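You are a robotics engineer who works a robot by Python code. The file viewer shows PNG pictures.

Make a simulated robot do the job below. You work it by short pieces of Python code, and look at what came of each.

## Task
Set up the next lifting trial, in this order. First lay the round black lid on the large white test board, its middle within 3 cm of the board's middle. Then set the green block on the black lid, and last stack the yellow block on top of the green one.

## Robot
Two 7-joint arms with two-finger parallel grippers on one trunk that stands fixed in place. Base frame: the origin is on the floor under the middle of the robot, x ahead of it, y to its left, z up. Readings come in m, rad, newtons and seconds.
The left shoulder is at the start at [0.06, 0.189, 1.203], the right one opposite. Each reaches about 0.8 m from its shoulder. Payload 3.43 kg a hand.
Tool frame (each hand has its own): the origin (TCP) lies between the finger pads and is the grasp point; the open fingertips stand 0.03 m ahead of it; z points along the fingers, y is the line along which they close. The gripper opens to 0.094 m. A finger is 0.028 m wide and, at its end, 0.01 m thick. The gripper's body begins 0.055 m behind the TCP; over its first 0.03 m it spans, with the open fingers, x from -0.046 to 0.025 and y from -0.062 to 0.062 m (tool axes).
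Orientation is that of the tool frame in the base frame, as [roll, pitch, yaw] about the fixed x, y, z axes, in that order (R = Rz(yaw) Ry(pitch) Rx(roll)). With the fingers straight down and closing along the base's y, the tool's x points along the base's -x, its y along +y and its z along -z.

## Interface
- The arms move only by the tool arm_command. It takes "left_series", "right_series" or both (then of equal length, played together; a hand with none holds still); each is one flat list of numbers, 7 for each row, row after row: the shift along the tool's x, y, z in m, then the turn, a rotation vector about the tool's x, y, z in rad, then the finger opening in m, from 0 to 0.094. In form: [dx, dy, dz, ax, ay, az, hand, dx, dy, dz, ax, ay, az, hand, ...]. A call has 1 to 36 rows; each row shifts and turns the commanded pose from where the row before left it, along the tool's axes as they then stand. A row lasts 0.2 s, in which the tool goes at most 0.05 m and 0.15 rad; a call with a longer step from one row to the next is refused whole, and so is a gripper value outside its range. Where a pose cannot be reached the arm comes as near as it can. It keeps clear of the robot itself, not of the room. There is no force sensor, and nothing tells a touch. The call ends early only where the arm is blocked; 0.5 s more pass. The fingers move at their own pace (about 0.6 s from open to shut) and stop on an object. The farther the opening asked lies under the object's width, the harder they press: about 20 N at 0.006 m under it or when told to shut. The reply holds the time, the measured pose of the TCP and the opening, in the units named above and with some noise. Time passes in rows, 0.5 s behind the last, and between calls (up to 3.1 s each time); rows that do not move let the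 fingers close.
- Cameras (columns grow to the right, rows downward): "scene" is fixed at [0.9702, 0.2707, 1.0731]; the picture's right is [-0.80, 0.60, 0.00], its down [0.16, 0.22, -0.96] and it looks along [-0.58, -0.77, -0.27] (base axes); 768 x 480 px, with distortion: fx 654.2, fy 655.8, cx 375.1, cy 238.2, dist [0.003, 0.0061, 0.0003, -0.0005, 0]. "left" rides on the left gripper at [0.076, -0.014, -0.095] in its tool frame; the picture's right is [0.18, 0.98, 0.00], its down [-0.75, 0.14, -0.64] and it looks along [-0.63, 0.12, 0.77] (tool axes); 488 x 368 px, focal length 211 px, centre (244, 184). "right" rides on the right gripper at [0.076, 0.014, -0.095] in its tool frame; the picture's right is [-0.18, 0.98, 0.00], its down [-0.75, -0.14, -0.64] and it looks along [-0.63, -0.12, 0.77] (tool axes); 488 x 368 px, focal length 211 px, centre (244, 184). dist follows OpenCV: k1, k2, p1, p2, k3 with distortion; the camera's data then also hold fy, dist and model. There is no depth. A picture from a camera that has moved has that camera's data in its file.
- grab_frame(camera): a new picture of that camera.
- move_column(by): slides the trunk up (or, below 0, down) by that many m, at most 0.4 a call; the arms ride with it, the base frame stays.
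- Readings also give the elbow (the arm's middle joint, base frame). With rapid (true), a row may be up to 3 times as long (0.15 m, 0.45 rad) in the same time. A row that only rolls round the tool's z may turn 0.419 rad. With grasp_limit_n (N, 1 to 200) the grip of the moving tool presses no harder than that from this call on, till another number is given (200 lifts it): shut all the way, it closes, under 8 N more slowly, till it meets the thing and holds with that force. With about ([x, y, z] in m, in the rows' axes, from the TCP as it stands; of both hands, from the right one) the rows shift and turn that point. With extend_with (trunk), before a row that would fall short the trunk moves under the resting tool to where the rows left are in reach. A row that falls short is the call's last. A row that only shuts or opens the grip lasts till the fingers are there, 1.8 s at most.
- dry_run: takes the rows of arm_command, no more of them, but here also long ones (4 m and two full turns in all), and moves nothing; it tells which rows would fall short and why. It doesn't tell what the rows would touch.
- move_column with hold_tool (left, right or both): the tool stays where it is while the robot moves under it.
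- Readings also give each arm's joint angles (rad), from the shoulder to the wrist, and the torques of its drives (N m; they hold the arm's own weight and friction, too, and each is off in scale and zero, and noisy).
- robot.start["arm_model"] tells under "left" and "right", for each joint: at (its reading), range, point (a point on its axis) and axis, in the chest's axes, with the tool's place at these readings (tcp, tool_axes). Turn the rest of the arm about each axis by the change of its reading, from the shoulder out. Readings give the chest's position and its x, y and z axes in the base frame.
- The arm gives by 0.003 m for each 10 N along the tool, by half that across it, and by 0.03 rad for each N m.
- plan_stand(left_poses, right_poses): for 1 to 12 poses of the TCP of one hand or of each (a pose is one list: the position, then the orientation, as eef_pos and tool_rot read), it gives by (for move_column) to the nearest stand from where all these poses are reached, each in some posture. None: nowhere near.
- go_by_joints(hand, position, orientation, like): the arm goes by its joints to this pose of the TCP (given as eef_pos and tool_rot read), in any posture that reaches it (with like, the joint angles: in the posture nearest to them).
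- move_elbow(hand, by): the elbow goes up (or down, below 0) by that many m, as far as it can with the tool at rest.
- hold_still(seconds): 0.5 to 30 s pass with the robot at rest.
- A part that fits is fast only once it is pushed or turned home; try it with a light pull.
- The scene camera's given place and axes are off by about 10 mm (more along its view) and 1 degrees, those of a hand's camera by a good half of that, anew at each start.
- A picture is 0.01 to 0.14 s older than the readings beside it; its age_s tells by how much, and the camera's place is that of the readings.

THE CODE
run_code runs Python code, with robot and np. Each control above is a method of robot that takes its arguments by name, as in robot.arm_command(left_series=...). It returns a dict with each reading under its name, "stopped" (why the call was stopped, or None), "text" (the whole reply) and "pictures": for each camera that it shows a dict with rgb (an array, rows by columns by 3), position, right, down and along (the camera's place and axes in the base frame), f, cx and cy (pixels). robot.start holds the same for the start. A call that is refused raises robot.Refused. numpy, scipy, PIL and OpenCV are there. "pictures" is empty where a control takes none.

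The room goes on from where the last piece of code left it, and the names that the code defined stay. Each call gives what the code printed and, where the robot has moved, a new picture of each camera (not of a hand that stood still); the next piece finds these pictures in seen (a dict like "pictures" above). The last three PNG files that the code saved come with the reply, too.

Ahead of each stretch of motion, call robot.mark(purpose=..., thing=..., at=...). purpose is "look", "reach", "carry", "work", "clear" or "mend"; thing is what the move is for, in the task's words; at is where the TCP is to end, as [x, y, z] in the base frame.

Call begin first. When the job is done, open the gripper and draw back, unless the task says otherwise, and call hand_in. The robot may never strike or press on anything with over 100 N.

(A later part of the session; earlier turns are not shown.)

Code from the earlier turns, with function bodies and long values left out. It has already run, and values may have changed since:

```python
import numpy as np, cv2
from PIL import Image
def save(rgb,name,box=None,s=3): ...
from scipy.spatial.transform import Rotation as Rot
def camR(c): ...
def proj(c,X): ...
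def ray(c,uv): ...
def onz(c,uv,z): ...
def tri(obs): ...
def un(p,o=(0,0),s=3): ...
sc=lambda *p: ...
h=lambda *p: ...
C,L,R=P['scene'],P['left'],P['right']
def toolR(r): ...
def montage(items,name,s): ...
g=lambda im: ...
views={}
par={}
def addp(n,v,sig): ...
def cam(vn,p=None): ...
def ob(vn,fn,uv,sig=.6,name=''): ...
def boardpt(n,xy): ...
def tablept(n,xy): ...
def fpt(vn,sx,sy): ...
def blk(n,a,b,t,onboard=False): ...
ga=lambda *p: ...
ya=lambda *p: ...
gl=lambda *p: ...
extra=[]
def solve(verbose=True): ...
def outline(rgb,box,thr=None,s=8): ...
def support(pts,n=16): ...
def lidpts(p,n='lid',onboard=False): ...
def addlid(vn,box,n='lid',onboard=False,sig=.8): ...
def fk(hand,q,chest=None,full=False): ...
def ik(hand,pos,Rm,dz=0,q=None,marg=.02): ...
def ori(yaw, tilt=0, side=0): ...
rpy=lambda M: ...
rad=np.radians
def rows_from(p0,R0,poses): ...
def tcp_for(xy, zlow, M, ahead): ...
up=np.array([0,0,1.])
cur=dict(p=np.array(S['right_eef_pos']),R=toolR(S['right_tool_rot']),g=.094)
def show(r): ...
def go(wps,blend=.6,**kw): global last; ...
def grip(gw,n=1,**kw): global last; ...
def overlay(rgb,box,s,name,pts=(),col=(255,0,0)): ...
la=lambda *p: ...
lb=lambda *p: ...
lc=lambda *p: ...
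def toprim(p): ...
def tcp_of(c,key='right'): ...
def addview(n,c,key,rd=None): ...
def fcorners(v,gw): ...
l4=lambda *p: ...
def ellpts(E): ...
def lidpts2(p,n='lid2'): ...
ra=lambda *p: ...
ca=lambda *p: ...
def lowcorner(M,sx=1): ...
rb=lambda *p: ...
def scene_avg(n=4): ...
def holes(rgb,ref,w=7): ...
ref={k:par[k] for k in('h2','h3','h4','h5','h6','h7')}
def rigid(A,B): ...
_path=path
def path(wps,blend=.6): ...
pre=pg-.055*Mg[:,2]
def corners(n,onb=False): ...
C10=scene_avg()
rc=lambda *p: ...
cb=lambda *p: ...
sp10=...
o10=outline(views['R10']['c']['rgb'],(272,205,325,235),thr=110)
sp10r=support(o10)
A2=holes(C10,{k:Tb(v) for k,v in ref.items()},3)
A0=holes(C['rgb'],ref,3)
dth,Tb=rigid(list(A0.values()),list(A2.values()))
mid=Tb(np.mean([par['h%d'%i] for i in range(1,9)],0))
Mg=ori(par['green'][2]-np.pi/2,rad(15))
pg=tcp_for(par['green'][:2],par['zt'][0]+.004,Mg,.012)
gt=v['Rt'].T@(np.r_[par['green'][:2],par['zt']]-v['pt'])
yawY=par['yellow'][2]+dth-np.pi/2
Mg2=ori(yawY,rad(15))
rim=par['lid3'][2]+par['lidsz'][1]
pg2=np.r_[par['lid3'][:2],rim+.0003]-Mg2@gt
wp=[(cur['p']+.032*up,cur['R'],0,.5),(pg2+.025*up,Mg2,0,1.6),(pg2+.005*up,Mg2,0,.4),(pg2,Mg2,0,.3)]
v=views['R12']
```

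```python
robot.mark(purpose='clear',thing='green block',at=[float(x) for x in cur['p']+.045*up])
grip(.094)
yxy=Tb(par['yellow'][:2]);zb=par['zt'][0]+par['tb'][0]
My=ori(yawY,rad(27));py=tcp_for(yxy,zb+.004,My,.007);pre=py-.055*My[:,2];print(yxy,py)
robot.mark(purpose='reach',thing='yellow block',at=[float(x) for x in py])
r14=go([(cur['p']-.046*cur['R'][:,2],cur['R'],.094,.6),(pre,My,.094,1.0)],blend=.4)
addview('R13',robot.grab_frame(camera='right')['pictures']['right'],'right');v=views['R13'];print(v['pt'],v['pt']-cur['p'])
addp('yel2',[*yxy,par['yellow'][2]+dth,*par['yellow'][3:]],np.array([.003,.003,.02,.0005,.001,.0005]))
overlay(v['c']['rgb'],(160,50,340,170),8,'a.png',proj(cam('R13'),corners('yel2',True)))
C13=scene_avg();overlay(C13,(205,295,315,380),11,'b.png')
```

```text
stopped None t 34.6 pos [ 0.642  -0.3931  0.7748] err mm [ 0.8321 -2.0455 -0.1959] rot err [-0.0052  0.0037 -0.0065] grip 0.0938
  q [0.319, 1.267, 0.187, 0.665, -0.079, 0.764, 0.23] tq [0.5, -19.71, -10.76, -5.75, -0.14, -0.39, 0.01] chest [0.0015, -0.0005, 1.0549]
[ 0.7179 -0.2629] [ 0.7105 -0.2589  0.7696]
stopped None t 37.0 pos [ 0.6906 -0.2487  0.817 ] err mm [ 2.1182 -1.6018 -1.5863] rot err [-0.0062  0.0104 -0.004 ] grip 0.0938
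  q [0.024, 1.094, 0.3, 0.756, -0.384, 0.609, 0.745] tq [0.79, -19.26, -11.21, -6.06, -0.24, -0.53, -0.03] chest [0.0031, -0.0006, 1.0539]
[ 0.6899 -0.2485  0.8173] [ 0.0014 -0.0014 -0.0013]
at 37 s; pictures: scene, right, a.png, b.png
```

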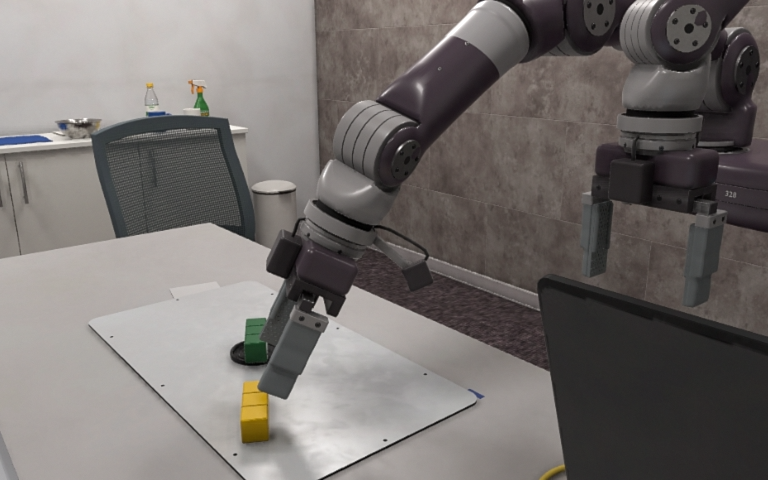

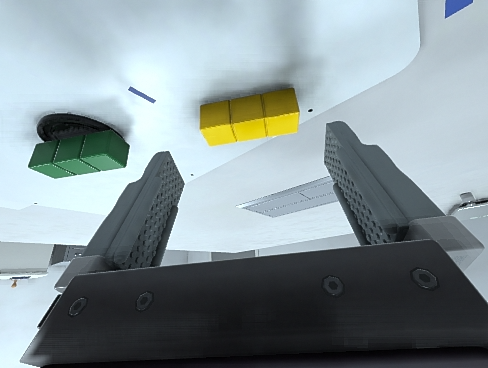

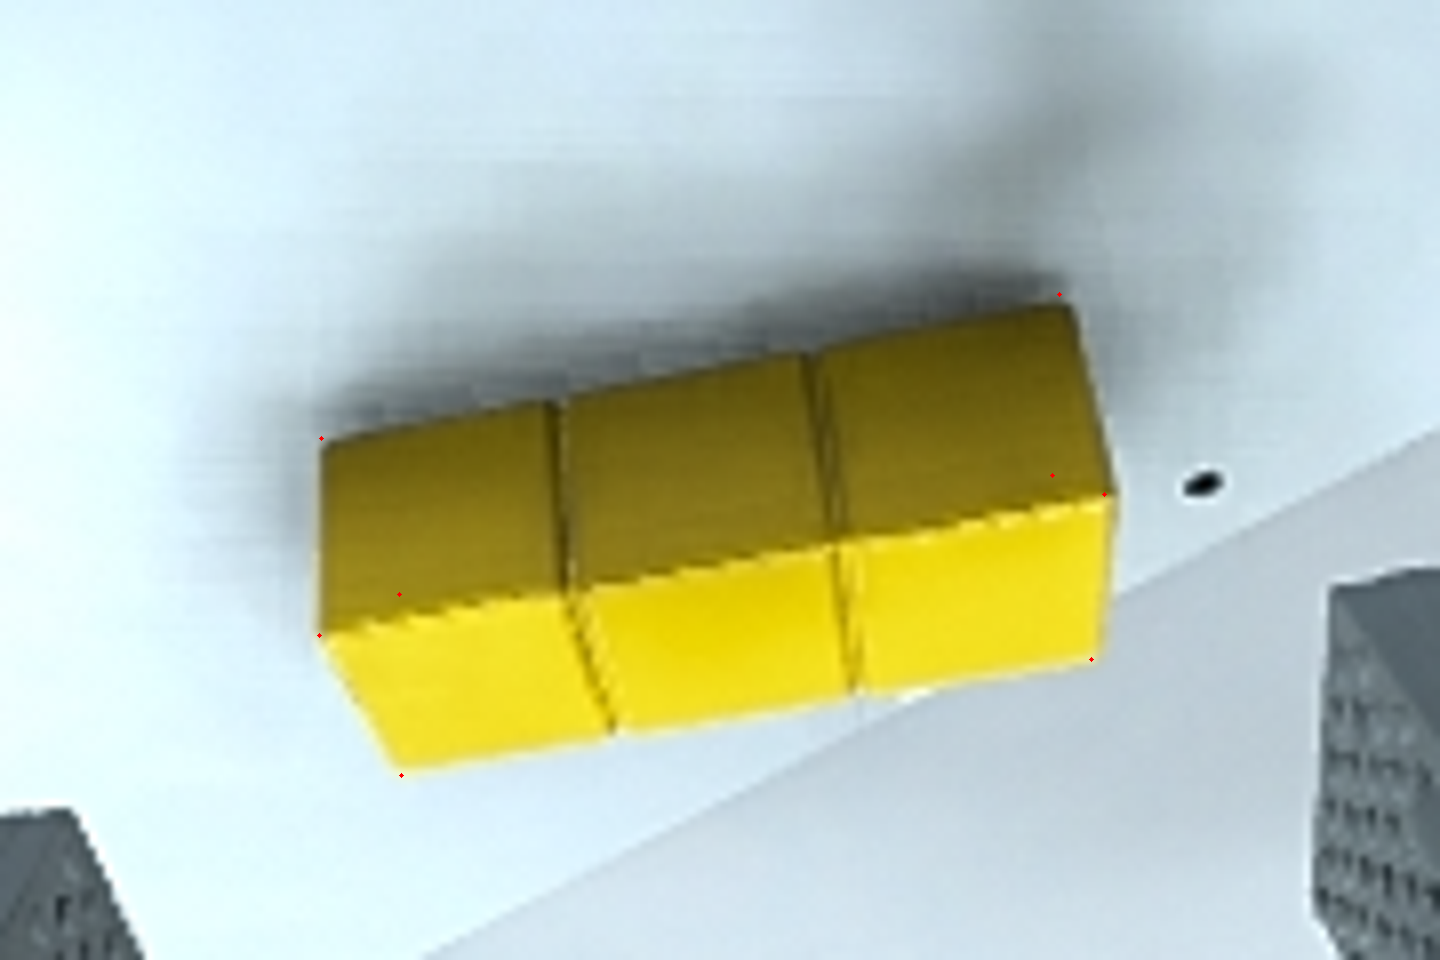

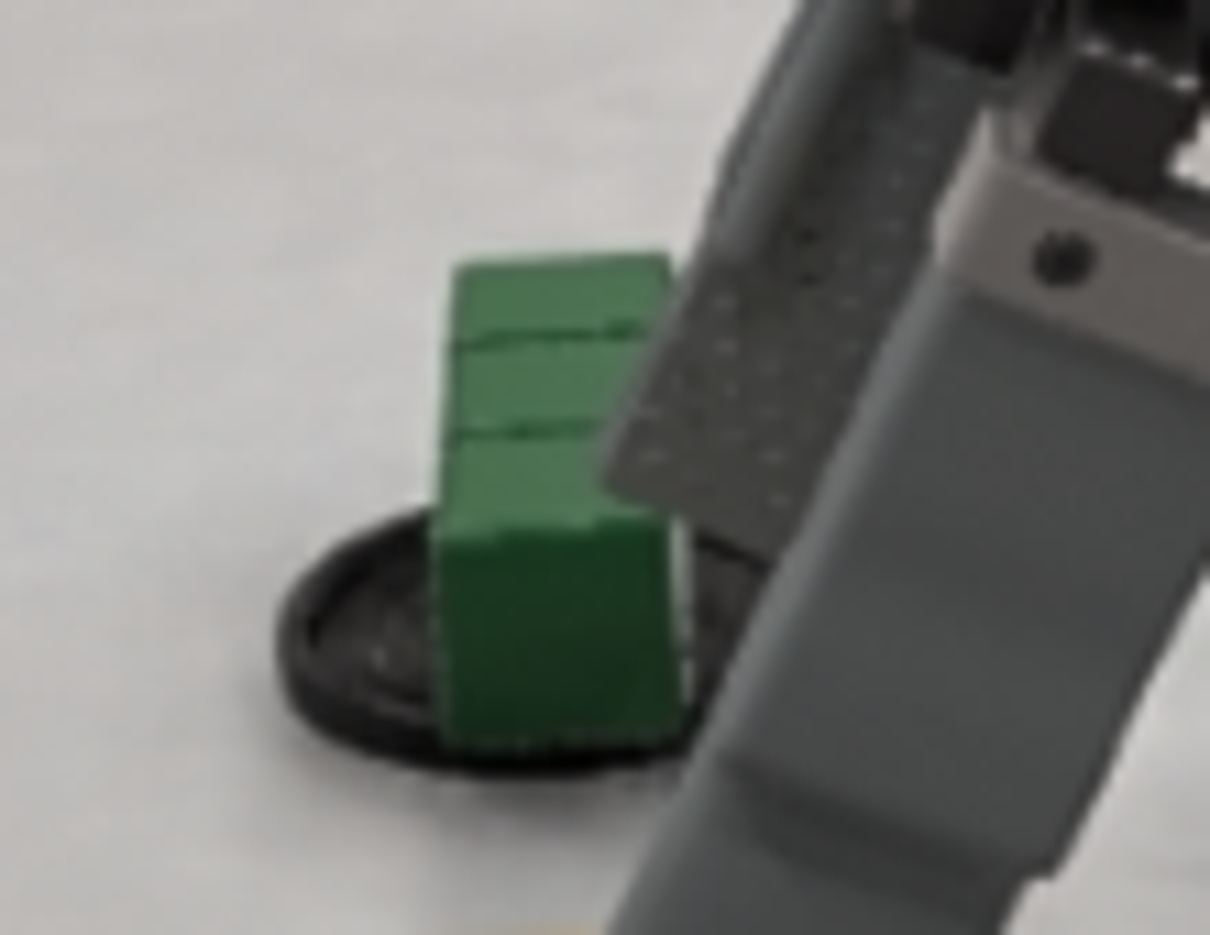

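```python
for a,b,t,uv in [(-1,1,0,rc(319,445)),(1,1,0,rc(1071,299)),(-1,1,1,rc(318,640)),(1,1,1,rc(1118,492)),(-1,-1,1,rc(398,779)),(1,-1,1,rc(1102,656))]: ob('R13',blk('yel2',a,b,t,True),uv,.7,'y13')
cc=lambda *p:un(p,(205,295),11)
addp('gr2',[.6459,-.3963,yawY+np.pi/2,.7395],np.array([.005,.005,.05,.003]))
def g2(a,b,t,n='gr2',lev=0):
    def f(p):
        x,y,th,z=p[n];w,l,hh=p['green'][3:];u=np.array([np.cos(th),np.sin(th)]);v=np.array([-u[1],u[0]])
        return np.r_[np.array([x,y])+u*a*l/2+v*b*w/2,z+t*hh]
    return f
for a,b,t,uv in [(1,-1,1,cc(435,540)),(1,1,1,cc(672,522)),(1,-1,0,cc(445,755)),(1,1,0,cc(683,738)),(-1,-1,1,cc(452,262)),(-1,1,1,cc(668,250))]: ob('C',g2(a,b,t),uv,.6,'g2')
solve(False)
cur['p'],cur['R']=views['R13']['pt'].copy(),views['R13']['Rt'].copy();zb=par['zt'][0]+par['tb'][0]
My=ori(par['yel2'][2]-np.pi/2,rad(27));py=tcp_for(par['yel2'][:2],zb+.004,My,.007);print(py)
robot.mark(purpose='reach',thing='yellow block',at=[float(x) for x in py])
go([(py-.028*My[:,2],My,.094,.35),(py,My,.094,.45)],blend=.4)
r15=grip(0.0,grasp_limit_n=15)
addview('R14',robot.grab_frame(camera='right')['pictures']['right'],'right');v=views['R14'];print(v['pt'],v['pt']-cur['p'])
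overlay(v['c']['rgb'],(150,70,350,220),7,'a.png',proj(cam('R14'),corners('yel2',True)))
G2=np.array([g2(a,b,t)(par) for a in(1,-1) for b in(1,-1) for t in(0,1)])
overlay(views['R13']['c']['rgb'],(15,100,145,190),10,'b.png',proj(cam('R13'),G2))
```

```text
cost 82.52468024768663 337
scene [-0.0007 -0.0083  0.0072  0.0003 -0.007  -0.0134] +- [0.0015 0.0006 0.0012 0.0007 0.0014 0.0012]
left [ 0.0022  0.0081  0.0045 -0.001   0.0049  0.0028] +- [0.0005 0.0004 0.0011 0.0015 0.0017 0.0016]
right [-0.0036 -0.0031  0.0101 -0.0022 -0.0019  0.0043] +- [0.0004 0.0003 0.0009 0.0013 0.0013 0.0012]
zt [0.7294] +- [0.0009]
tb [0.0033] +- [0.0003]
fing [0.0137 0.0479 0.03  ] +- [0.0002 0.0002 0.001 ]
green [ 0.4427 -0.2998  0.9242  0.0237  0.0734  0.0243] +- [0.0003 0.0003 0.0049 0.0003 0.0003 0.0003]
yellow [ 0.7198 -0.2569  1.0698  0.0242  0.0726  0.0241] +- [0.0007 0.0005 0.0062 0.0004 0.0008 0.0003]
tape [ 0.5057 -0.1711] +- [0.001  0.0008]
corner [ 0.4199 -1.0417] +- [0.0018 0.0026]
lid [ 0.4659 -0.7008] +- [0.0003 0.0004]
lidsz [0.0323 0.0045] +- [0.0001 0.0003]
lid2 [ 0.5235 -0.5996  0.7337 -0.0112 -0.1233] +- [0.0003 0.0002 0.0009 0.0104 0.0094]
lid3 [ 0.6465 -0.3939  0.7342 -0.      0.0005] +- [0.0005 0.0007 0.0009 0.0029 0.0029]
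yel2 [ 0.7185 -0.2628  1.0805  0.024   0.074   0.024 ] +- [0.0006 0.0004 0.0076 0.0004 0.0005 0.0004]
gr2 [ 0.6473 -0.395   1.08    0.7393] +- [0.0017 0.0033 0.0083 0.0018]
  res C p3 [ 1.8242 -0.4802]
  res R1 p3 [1.2438 2.4405]
[ 0.7111 -0.2588  0.7696]
stopped None t 38.7 pos [ 0.7119 -0.2595  0.7699] err mm [ 0.8322 -0.6587  0.2562] rot err [-0.0008 -0.0027  0.001 ] grip 0.0938
  q [0.047, 1.365, 0.168, 0.555, -0.332, 0.642, 0.668] tq [0.04, -20.29, -11.16, -6.11, -0.35, -0.54, 0.04] chest [0.0032, -0.0006, 1.054]
stopped None t 40.0 pos [ 0.7119 -0.2592  0.7702] err mm [ 0.8322 -0.3587  0.5562] rot err [ 0.0007 -0.0035 -0.0001] grip 0.0742
  q [0.047, 1.365, 0.169, 0.555, -0.33, 0.642, 0.668] tq [0.61, -19.46, -10.94, -6.14, -0.29, -0.49, 0.0] chest [0.003, -0.0006, 1.054]
[ 0.7116 -0.2596  0.7698] [ 0.0005 -0.0008  0.0002]
at 40 s; pictures: scene, right, a.png, b.png
```

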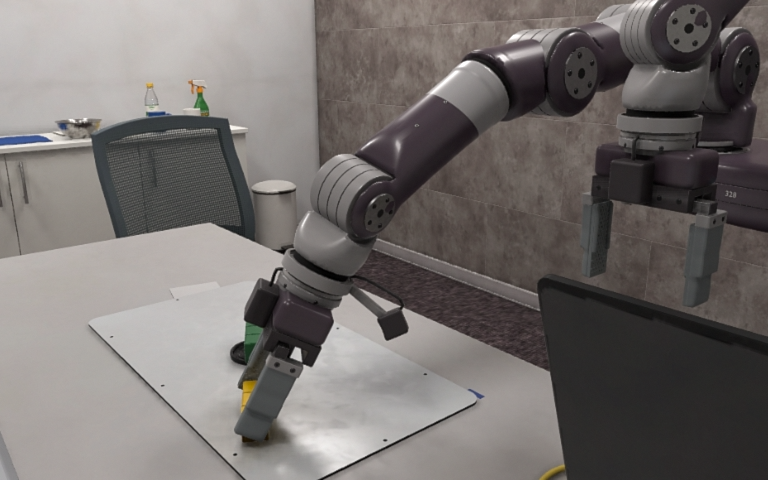

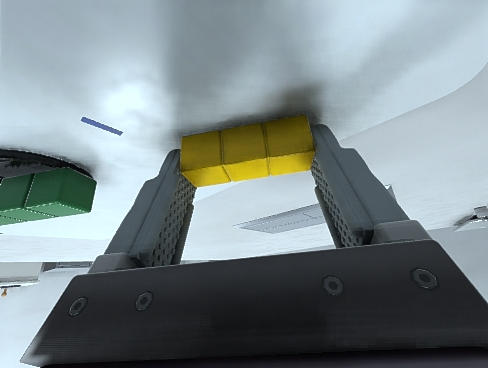

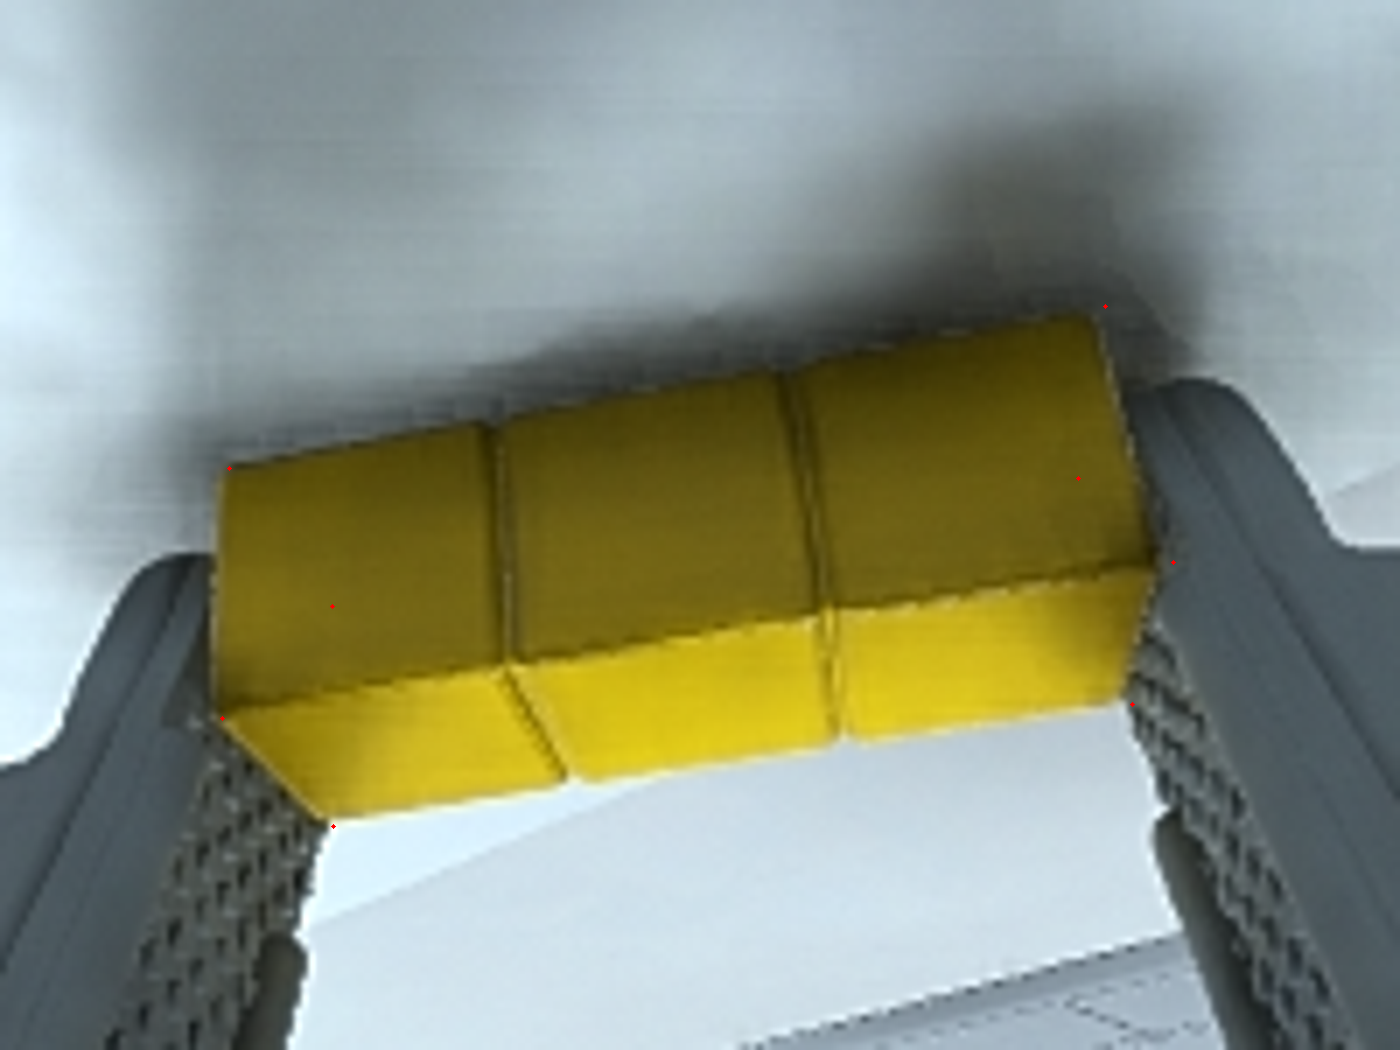

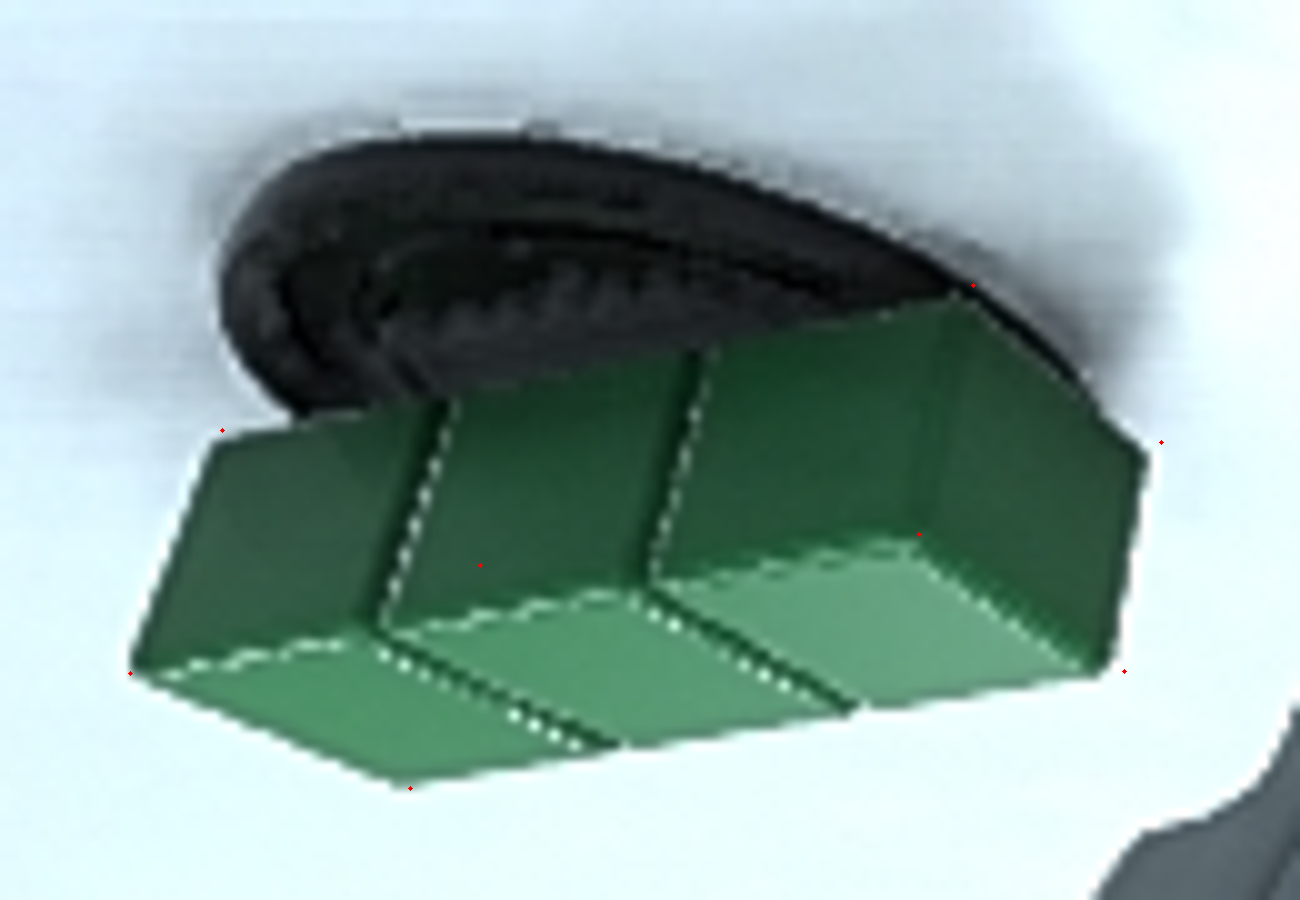

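```python
re=lambda *p:un(p,(15,100),10)
for a,b,t,uv in [(-1,1,0,re(214,438)),(1,1,0,re(962,290)),(-1,1,1,re(126,672)),(1,1,1,re(915,535)),(-1,-1,1,re(405,792)),(1,-1,1,re(1110,675)),(1,-1,0,re(1152,452))]: ob('R13',g2(a,b,t),uv,.7,'g13')
solve(False)
v=views['R14'];zb=par['zt'][0]+par['tb'][0]
yt=v['Rt'].T@(np.r_[par['yel2'][:2],zb]-v['pt']);yt[1]=0;print(yt)
hd=np.arctan2(-v['Rt'][1,0],-v['Rt'][0,0])
My2=Rot.from_euler('z',par['gr2'][2]-np.pi/2-hd).as_matrix()@v['Rt']
top=par['gr2'][3]+.0248
py2=np.r_[par['gr2'][:2],top]-My2@yt;print(py2,top)
cur['p'],cur['R']=v['pt'].copy(),v['Rt'].copy()
wp=[(cur['p']+.054*up+.08*(py2-cur['p'])*[1,1,0],cur['R'],0,.7),(py2+.022*up,My2,0,1.1),(py2+.006*up,My2,0,.5)]
print(robot.dry_run(right_series=rows_from(cur['p'],cur['R'],path(wp,.5)))['text'])
robot.mark(purpose='carry',thing='yellow block',at=[float(x) for x in py2])
r16=go(wp,blend=.5)
addview('R15',robot.grab_frame(camera='right')['pictures']['right'],'right');v=views['R15'];print(v['pt'],v['pt']-cur['p'],v['pt']+v['Rt']@yt)
G2=np.array([g2(a,b,t)(par) for a in(1,-1) for b in(1,-1) for t in(0,1)])
overlay(v['c']['rgb'],(150,60,350,210),7,'a.png',proj(cam('R15'),G2))
overlay(scene_avg(),(205,270,315,380),9,'b.png')
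```

```text
cost 84.64170691545718 351
scene [-0.0005 -0.0085  0.0076  0.0004 -0.0073 -0.0137] +- [0.0015 0.0006 0.0011 0.0007 0.0013 0.0011]
left [ 0.0022  0.0081  0.0044 -0.0009  0.0046  0.0031] +- [0.0005 0.0004 0.0011 0.0015 0.0017 0.0016]
right [-0.0036 -0.0031  0.01   -0.0025 -0.002   0.0048] +- [0.0004 0.0003 0.0009 0.0013 0.0012 0.0011]
zt [0.7296] +- [0.0009]
tb [0.0032] +- [0.0003]
fing [0.0137 0.0479 0.0299] +- [0.0002 0.0002 0.001 ]
green [ 0.4427 -0.2998  0.9235  0.0237  0.0734  0.0241] +- [0.0003 0.0003 0.0049 0.0003 0.0003 0.0003]
yellow [ 0.7199 -0.257   1.0686  0.0242  0.0725  0.0242] +- [0.0007 0.0004 0.0062 0.0004 0.0007 0.0003]
tape [ 0.5058 -0.1712] +- [0.0009 0.0008]
corner [ 0.4198 -1.0416] +- [0.0018 0.0026]
lid [ 0.4659 -0.7007] +- [0.0003 0.0004]
lidsz [0.0323 0.0045] +- [0.0001 0.0003]
lid2 [ 0.5235 -0.5996  0.7339 -0.0113 -0.1236] +- [0.0003 0.0002 0.0009 0.0104 0.0094]
lid3 [ 0.6465 -0.3941  0.7344 -0.      0.0005] +- [0.0005 0.0007 0.0009 0.0029 0.0029]
yel2 [ 0.7185 -0.2628  1.0797  0.024   0.074   0.024 ] +- [0.0006 0.0004 0.0076 0.0004 0.0005 0.0004]
gr2 [ 0.647  -0.396   1.0796  0.7394] +- [0.0004 0.0008 0.0053 0.0009]
  res C p3 [ 1.8117 -0.4616]
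  res R1 p3 [1.2322 2.4231]
[0.0101 0.     0.0364]
[ 0.6402 -0.3925  0.8011] 0.7641602305044186
every row is in reach
stopped None t 43.1 pos [ 0.6402 -0.3917  0.8076] err mm [0.0044 0.8276 0.452 ] rot err [-0.0052 -0.0036 -0.0029] grip 0.0742
  q [0.311, 0.969, 0.389, 0.934, -0.213, 0.386, 0.358] tq [0.3, -18.73, -10.96, -5.73, -0.17, -0.56, 0.03] chest [0.003, -0.0011, 1.054]
[ 0.6386 -0.3916  0.8057] [-0.0016  0.0009 -0.0015] [ 0.6454 -0.3951  0.7687]
at 43 s; pictures: scene, right, a.png, b.png
```

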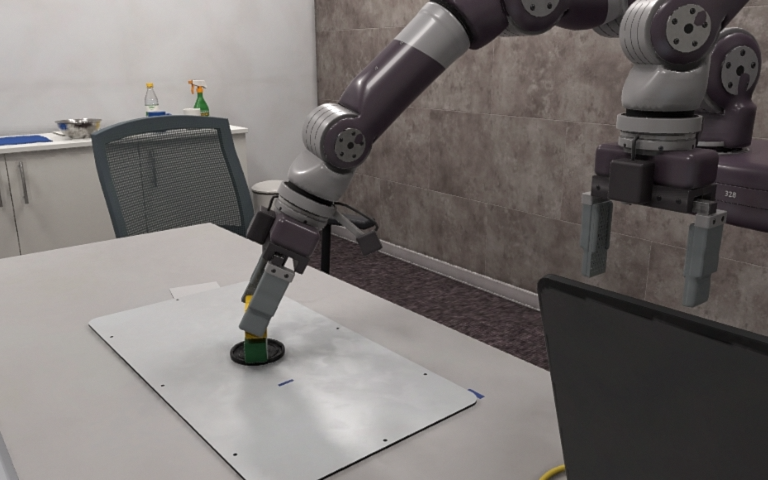

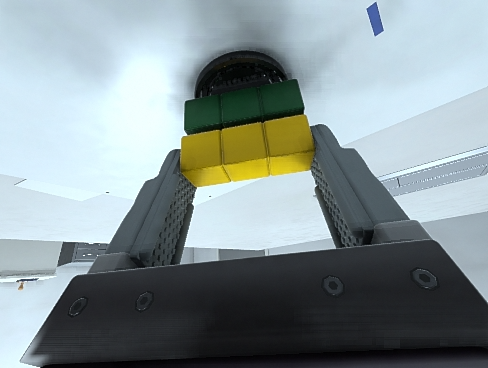

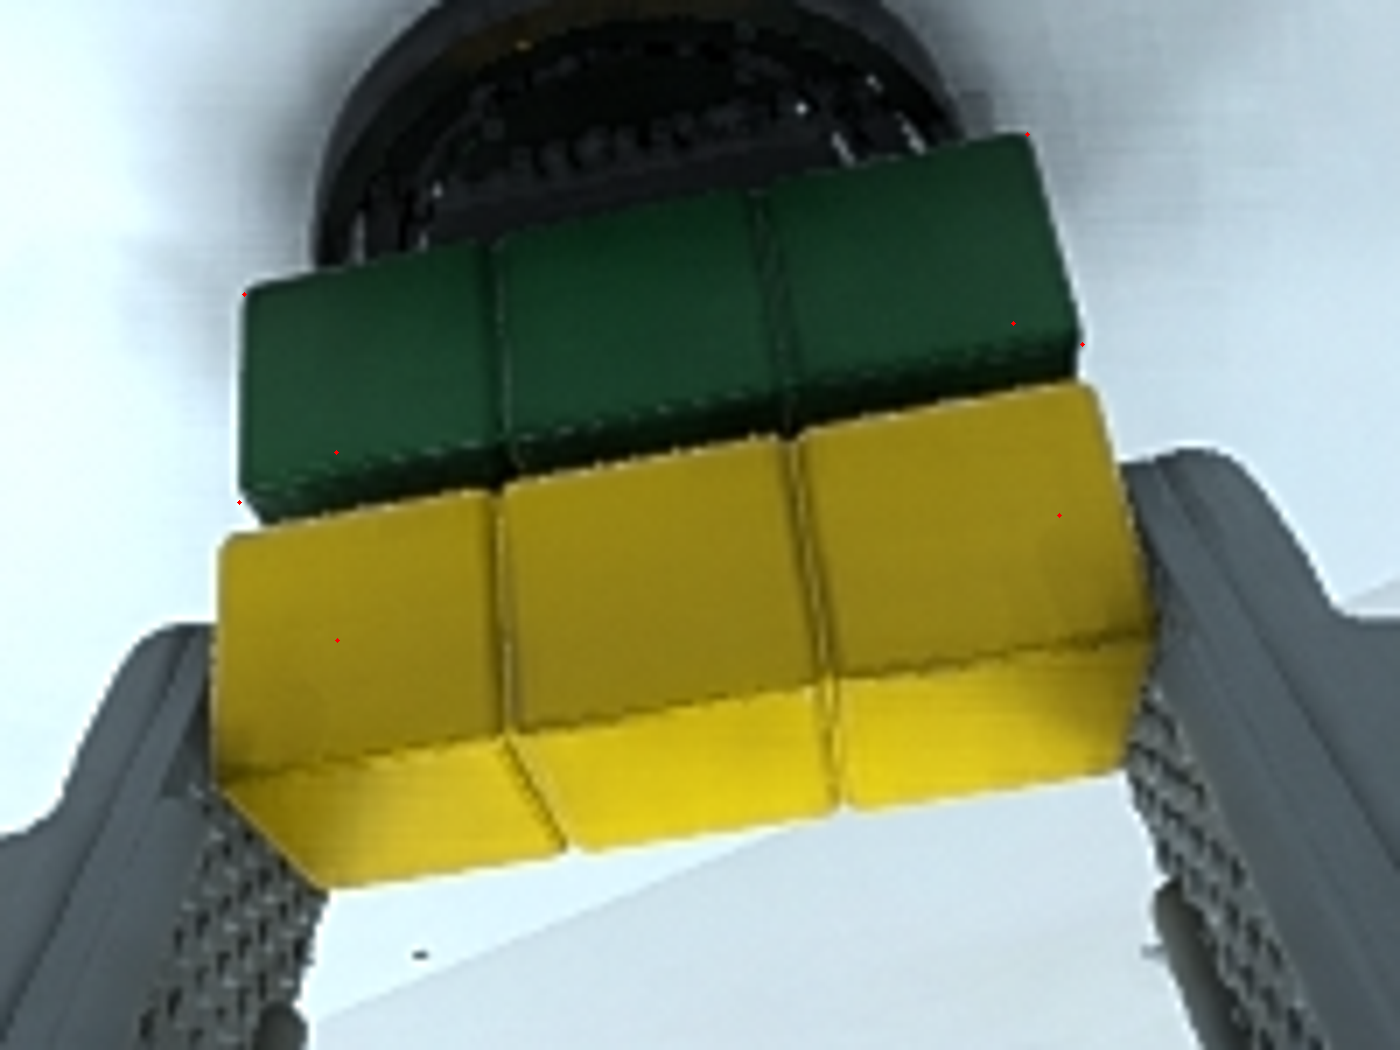

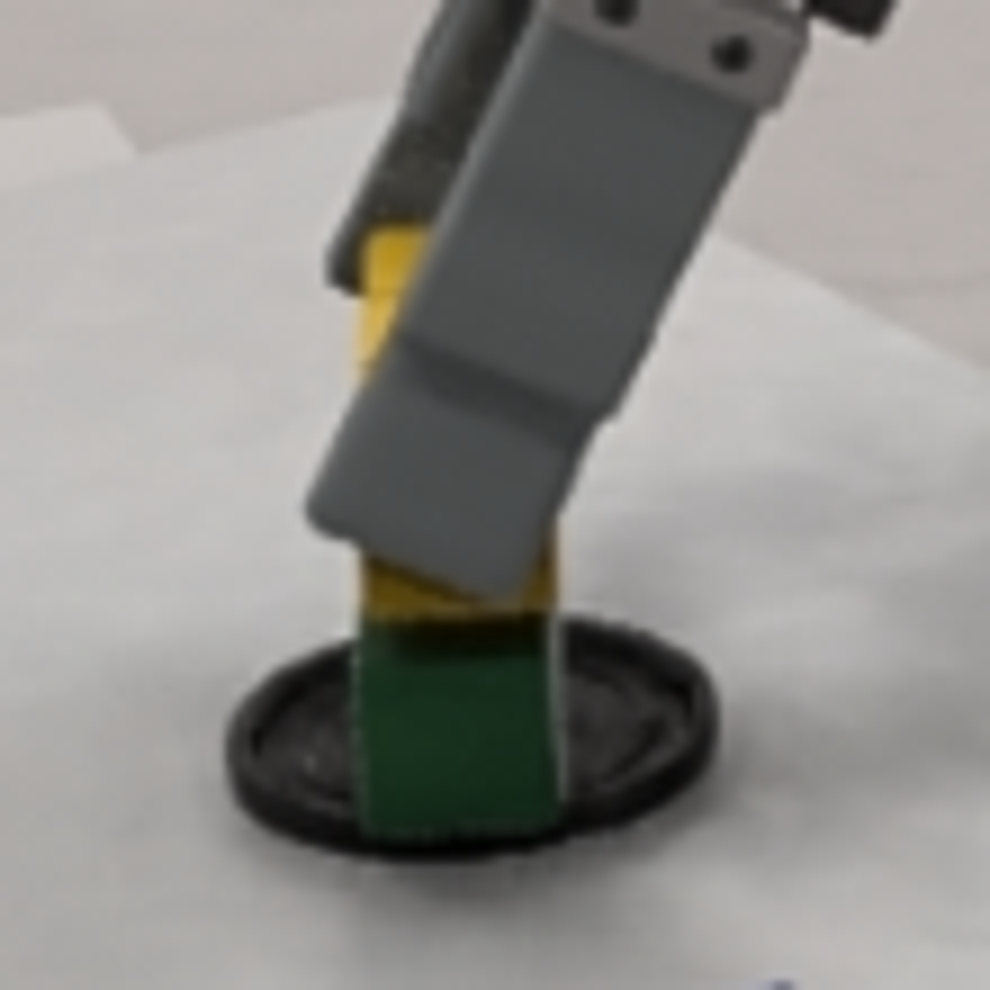

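```python
cur['p']=views['R15']['pt'].copy()
tgt=cur['p']+np.array([.0011,-.0006,-.0046])
r17=go([(tgt,cur['R'],0,.4)],blend=.2)
addview('R16',robot.grab_frame(camera='right')['pictures']['right'],'right');v=views['R16'];print(v['pt'],v['pt']-cur['p'],v['pt']+v['Rt']@yt)
overlay(v['c']['rgb'],(150,60,350,210),7,'a.png')
overlay(scene_avg(),(205,270,315,380),9,'b.png')
```

```text
stopped None t 44.2 pos [ 0.6414 -0.3931  0.8031] err mm [ 1.6791 -0.8565  2.0353] rot err [-0.0052 -0.0036 -0.0029] grip 0.0742
  q [0.311, 0.986, 0.386, 0.922, -0.213, 0.386, 0.358] tq [0.44, -18.92, -11.15, -5.72, -0.29, -0.7, 0.05] chest [0.003, -0.0011, 1.0539]
[ 0.6405 -0.3922  0.8024] [0.0007 0.     0.0013] [ 0.6472 -0.3957  0.7654]
at 44 s; pictures: scene, right, a.png, b.png
```

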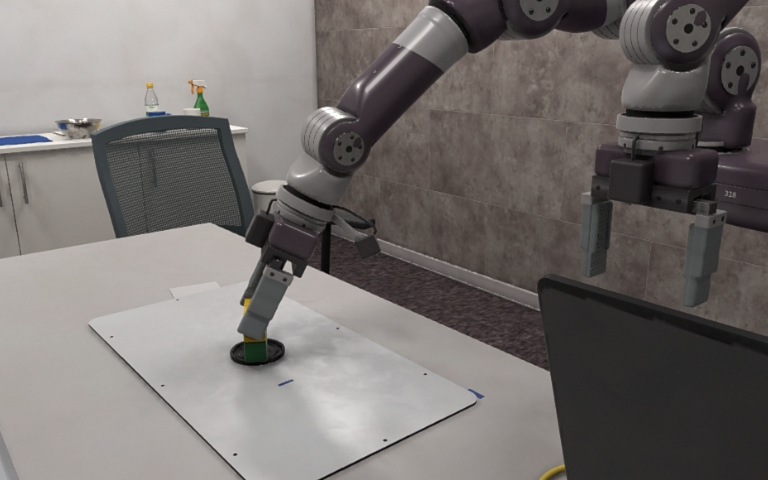

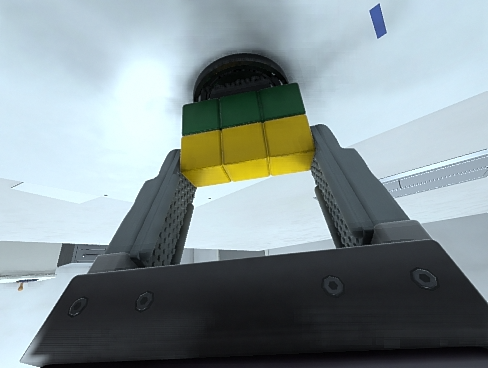

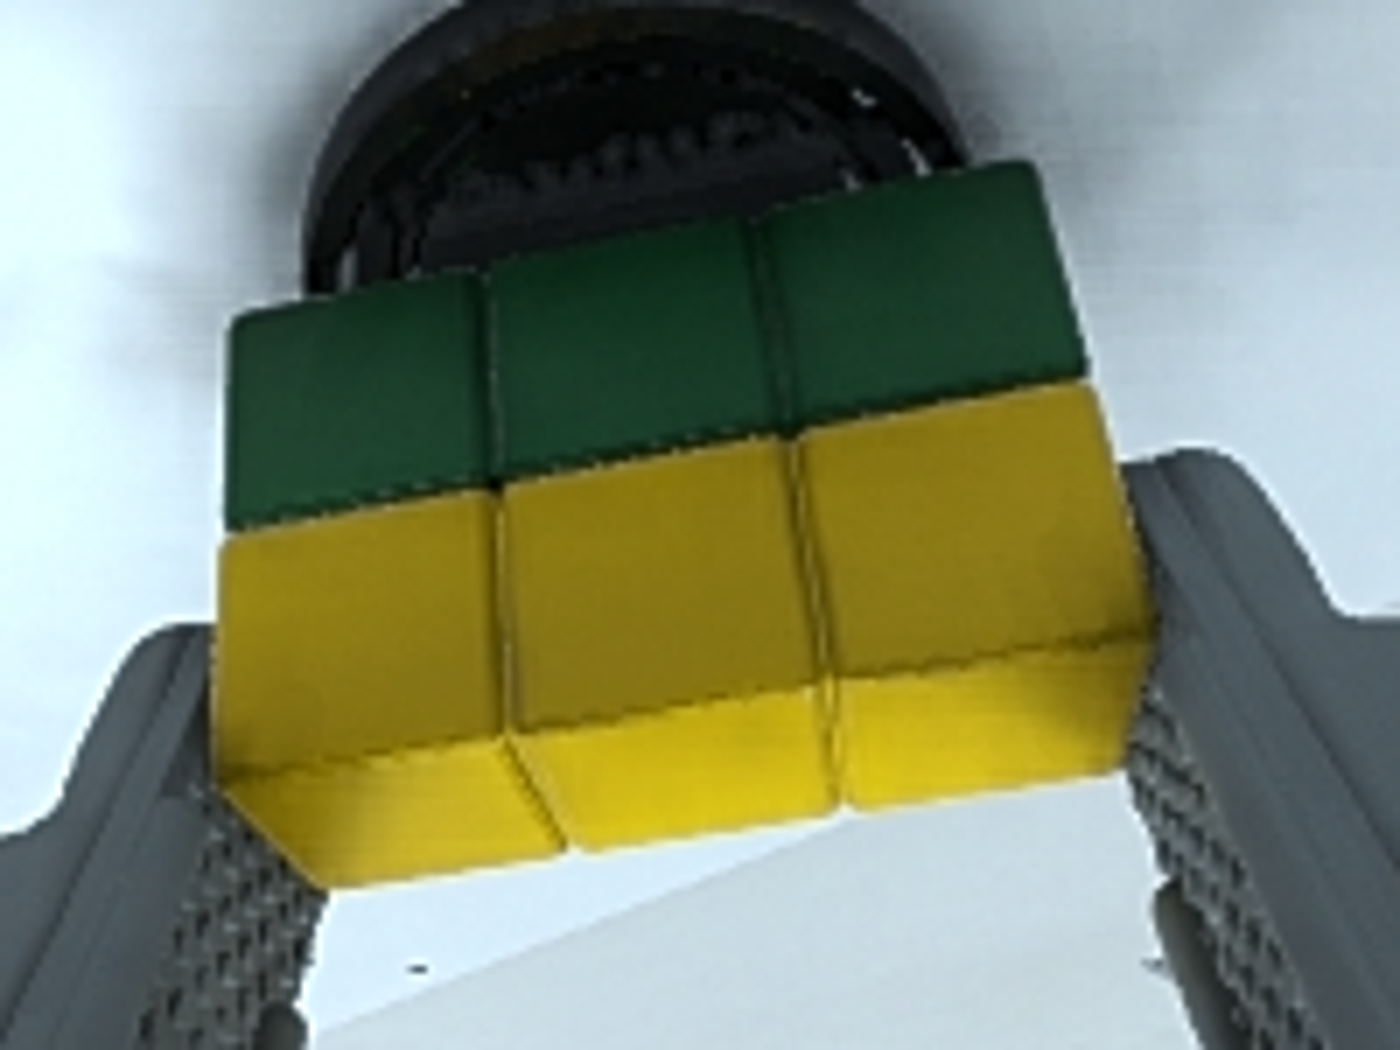

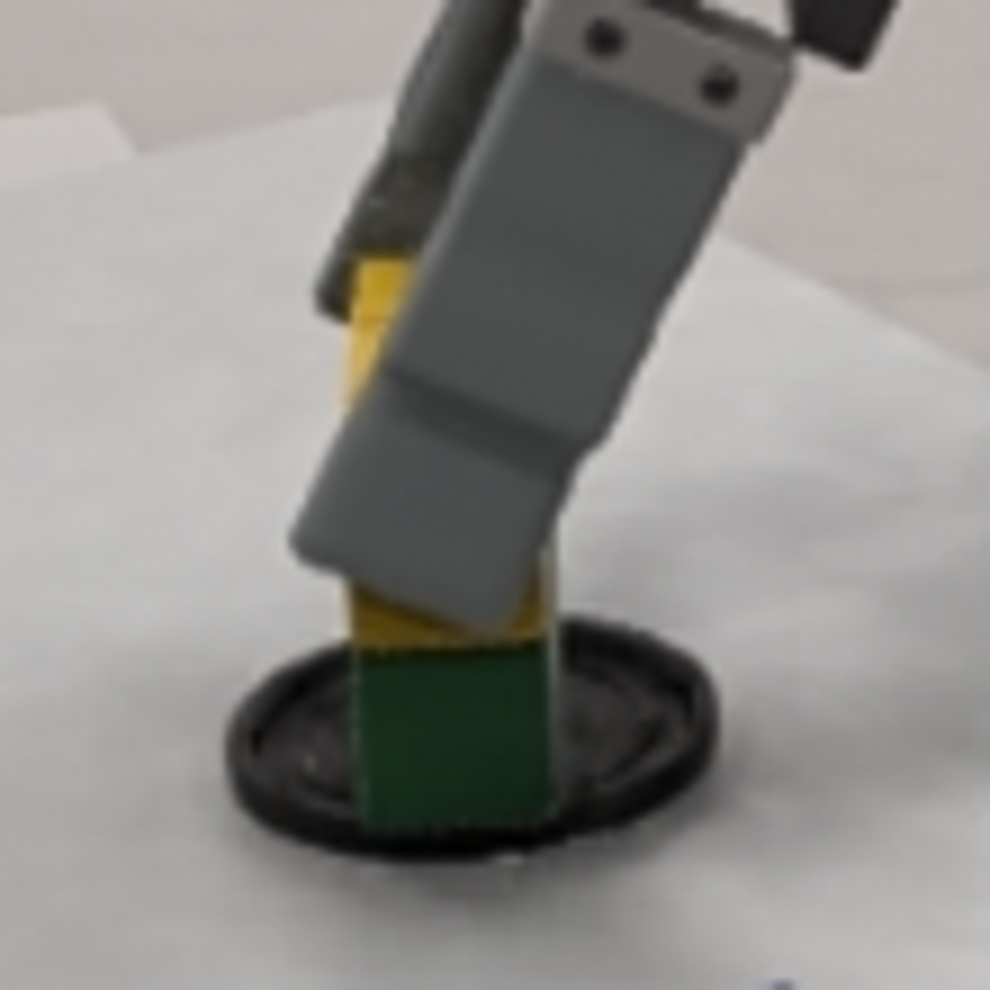

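```python
d=cur['R'].T@np.array([-.0003,0,-.001])
r=robot.arm_command(right_series=[*map(float,d),0,0,0,0.0, 0,0,0,0,0,0,0.0]);cur['p']=cur['p']+cur['R']@d;show(r)
end=cur['p']-.10*cur['R'][:,2]+.02*up
robot.mark(purpose='clear',thing='yellow block',at=[float(x) for x in end])
grip(.094)
r18=go([(cur['p']-.03*cur['R'][:,2],cur['R'],.094,.45),(end,cur['R'],.094,.6)],blend=.4)
addview('R17',robot.grab_frame(camera='right')['pictures']['right'],'right');v=views['R17']
CF=scene_avg();overlay(CF,(205,270,315,380),9,'b.png',proj(cam('C'),lidpts2(par,'lid3')[::9]))
overlay(v['c']['rgb'],(170,10,330,130),8,'a.png')
A0=holes(C['rgb'],ref,3);A3=holes(CF,{k:Tb(x) for k,x in ref.items()},3)
dth,Tb=rigid(list(A0.values()),list(A3.values()));mid=Tb(np.mean([par['h%d'%i] for i in range(1,9)],0));print('board',dth,mid,'lid off mm',(par['lid3'][:2]-mid)*1e3)
Image.fromarray(np.clip(np.abs(CF-C['rgb'])*3,0,255).astype(np.uint8)).resize((1152,720)).save('c.png')
```

```text
stopped None t 44.7 pos [ 0.641  -0.3935  0.8031] err mm [ 1.5791 -1.2565  3.0353] rot err [-0.0052 -0.0036 -0.0029] grip 0.0742
  q [0.311, 0.986, 0.386, 0.922, -0.213, 0.382, 0.36] tq [0.27, -18.3, -10.26, -5.14, -0.22, -0.47, 0.06] chest [0.003, -0.0011, 1.054]
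stopped None t 45.4 pos [ 0.6425 -0.3933  0.8016] err mm [ 3.0791 -1.0565  1.5353] rot err [-0.003  -0.0014 -0.0024] grip 0.094
  q [0.311, 0.988, 0.386, 0.92, -0.211, 0.384, 0.356] tq [0.38, -18.62, -10.83, -5.62, -0.21, -0.6, 0.01] chest [0.003, -0.0011, 1.0539]
stopped None t 47.3 pos [ 0.6006 -0.372   0.9116] err mm [ 1.6058 -0.8289  2.5317] rot err [-0.0024 -0.004  -0.0015] grip 0.094
  q [0.295, 0.588, 0.45, 1.208, -0.206, 0.429, 0.363] tq [0.64, -15.23, -10.93, -6.22, -0.1, -0.51, -0.04] chest [0.0027, -0.001, 1.0539]
board 0.007274905236209163 [ 0.6464 -0.394 ] lid off mm [ 0.113  -0.0603]
at 47 s; pictures: scene, right, b.png, a.png, c.png
```

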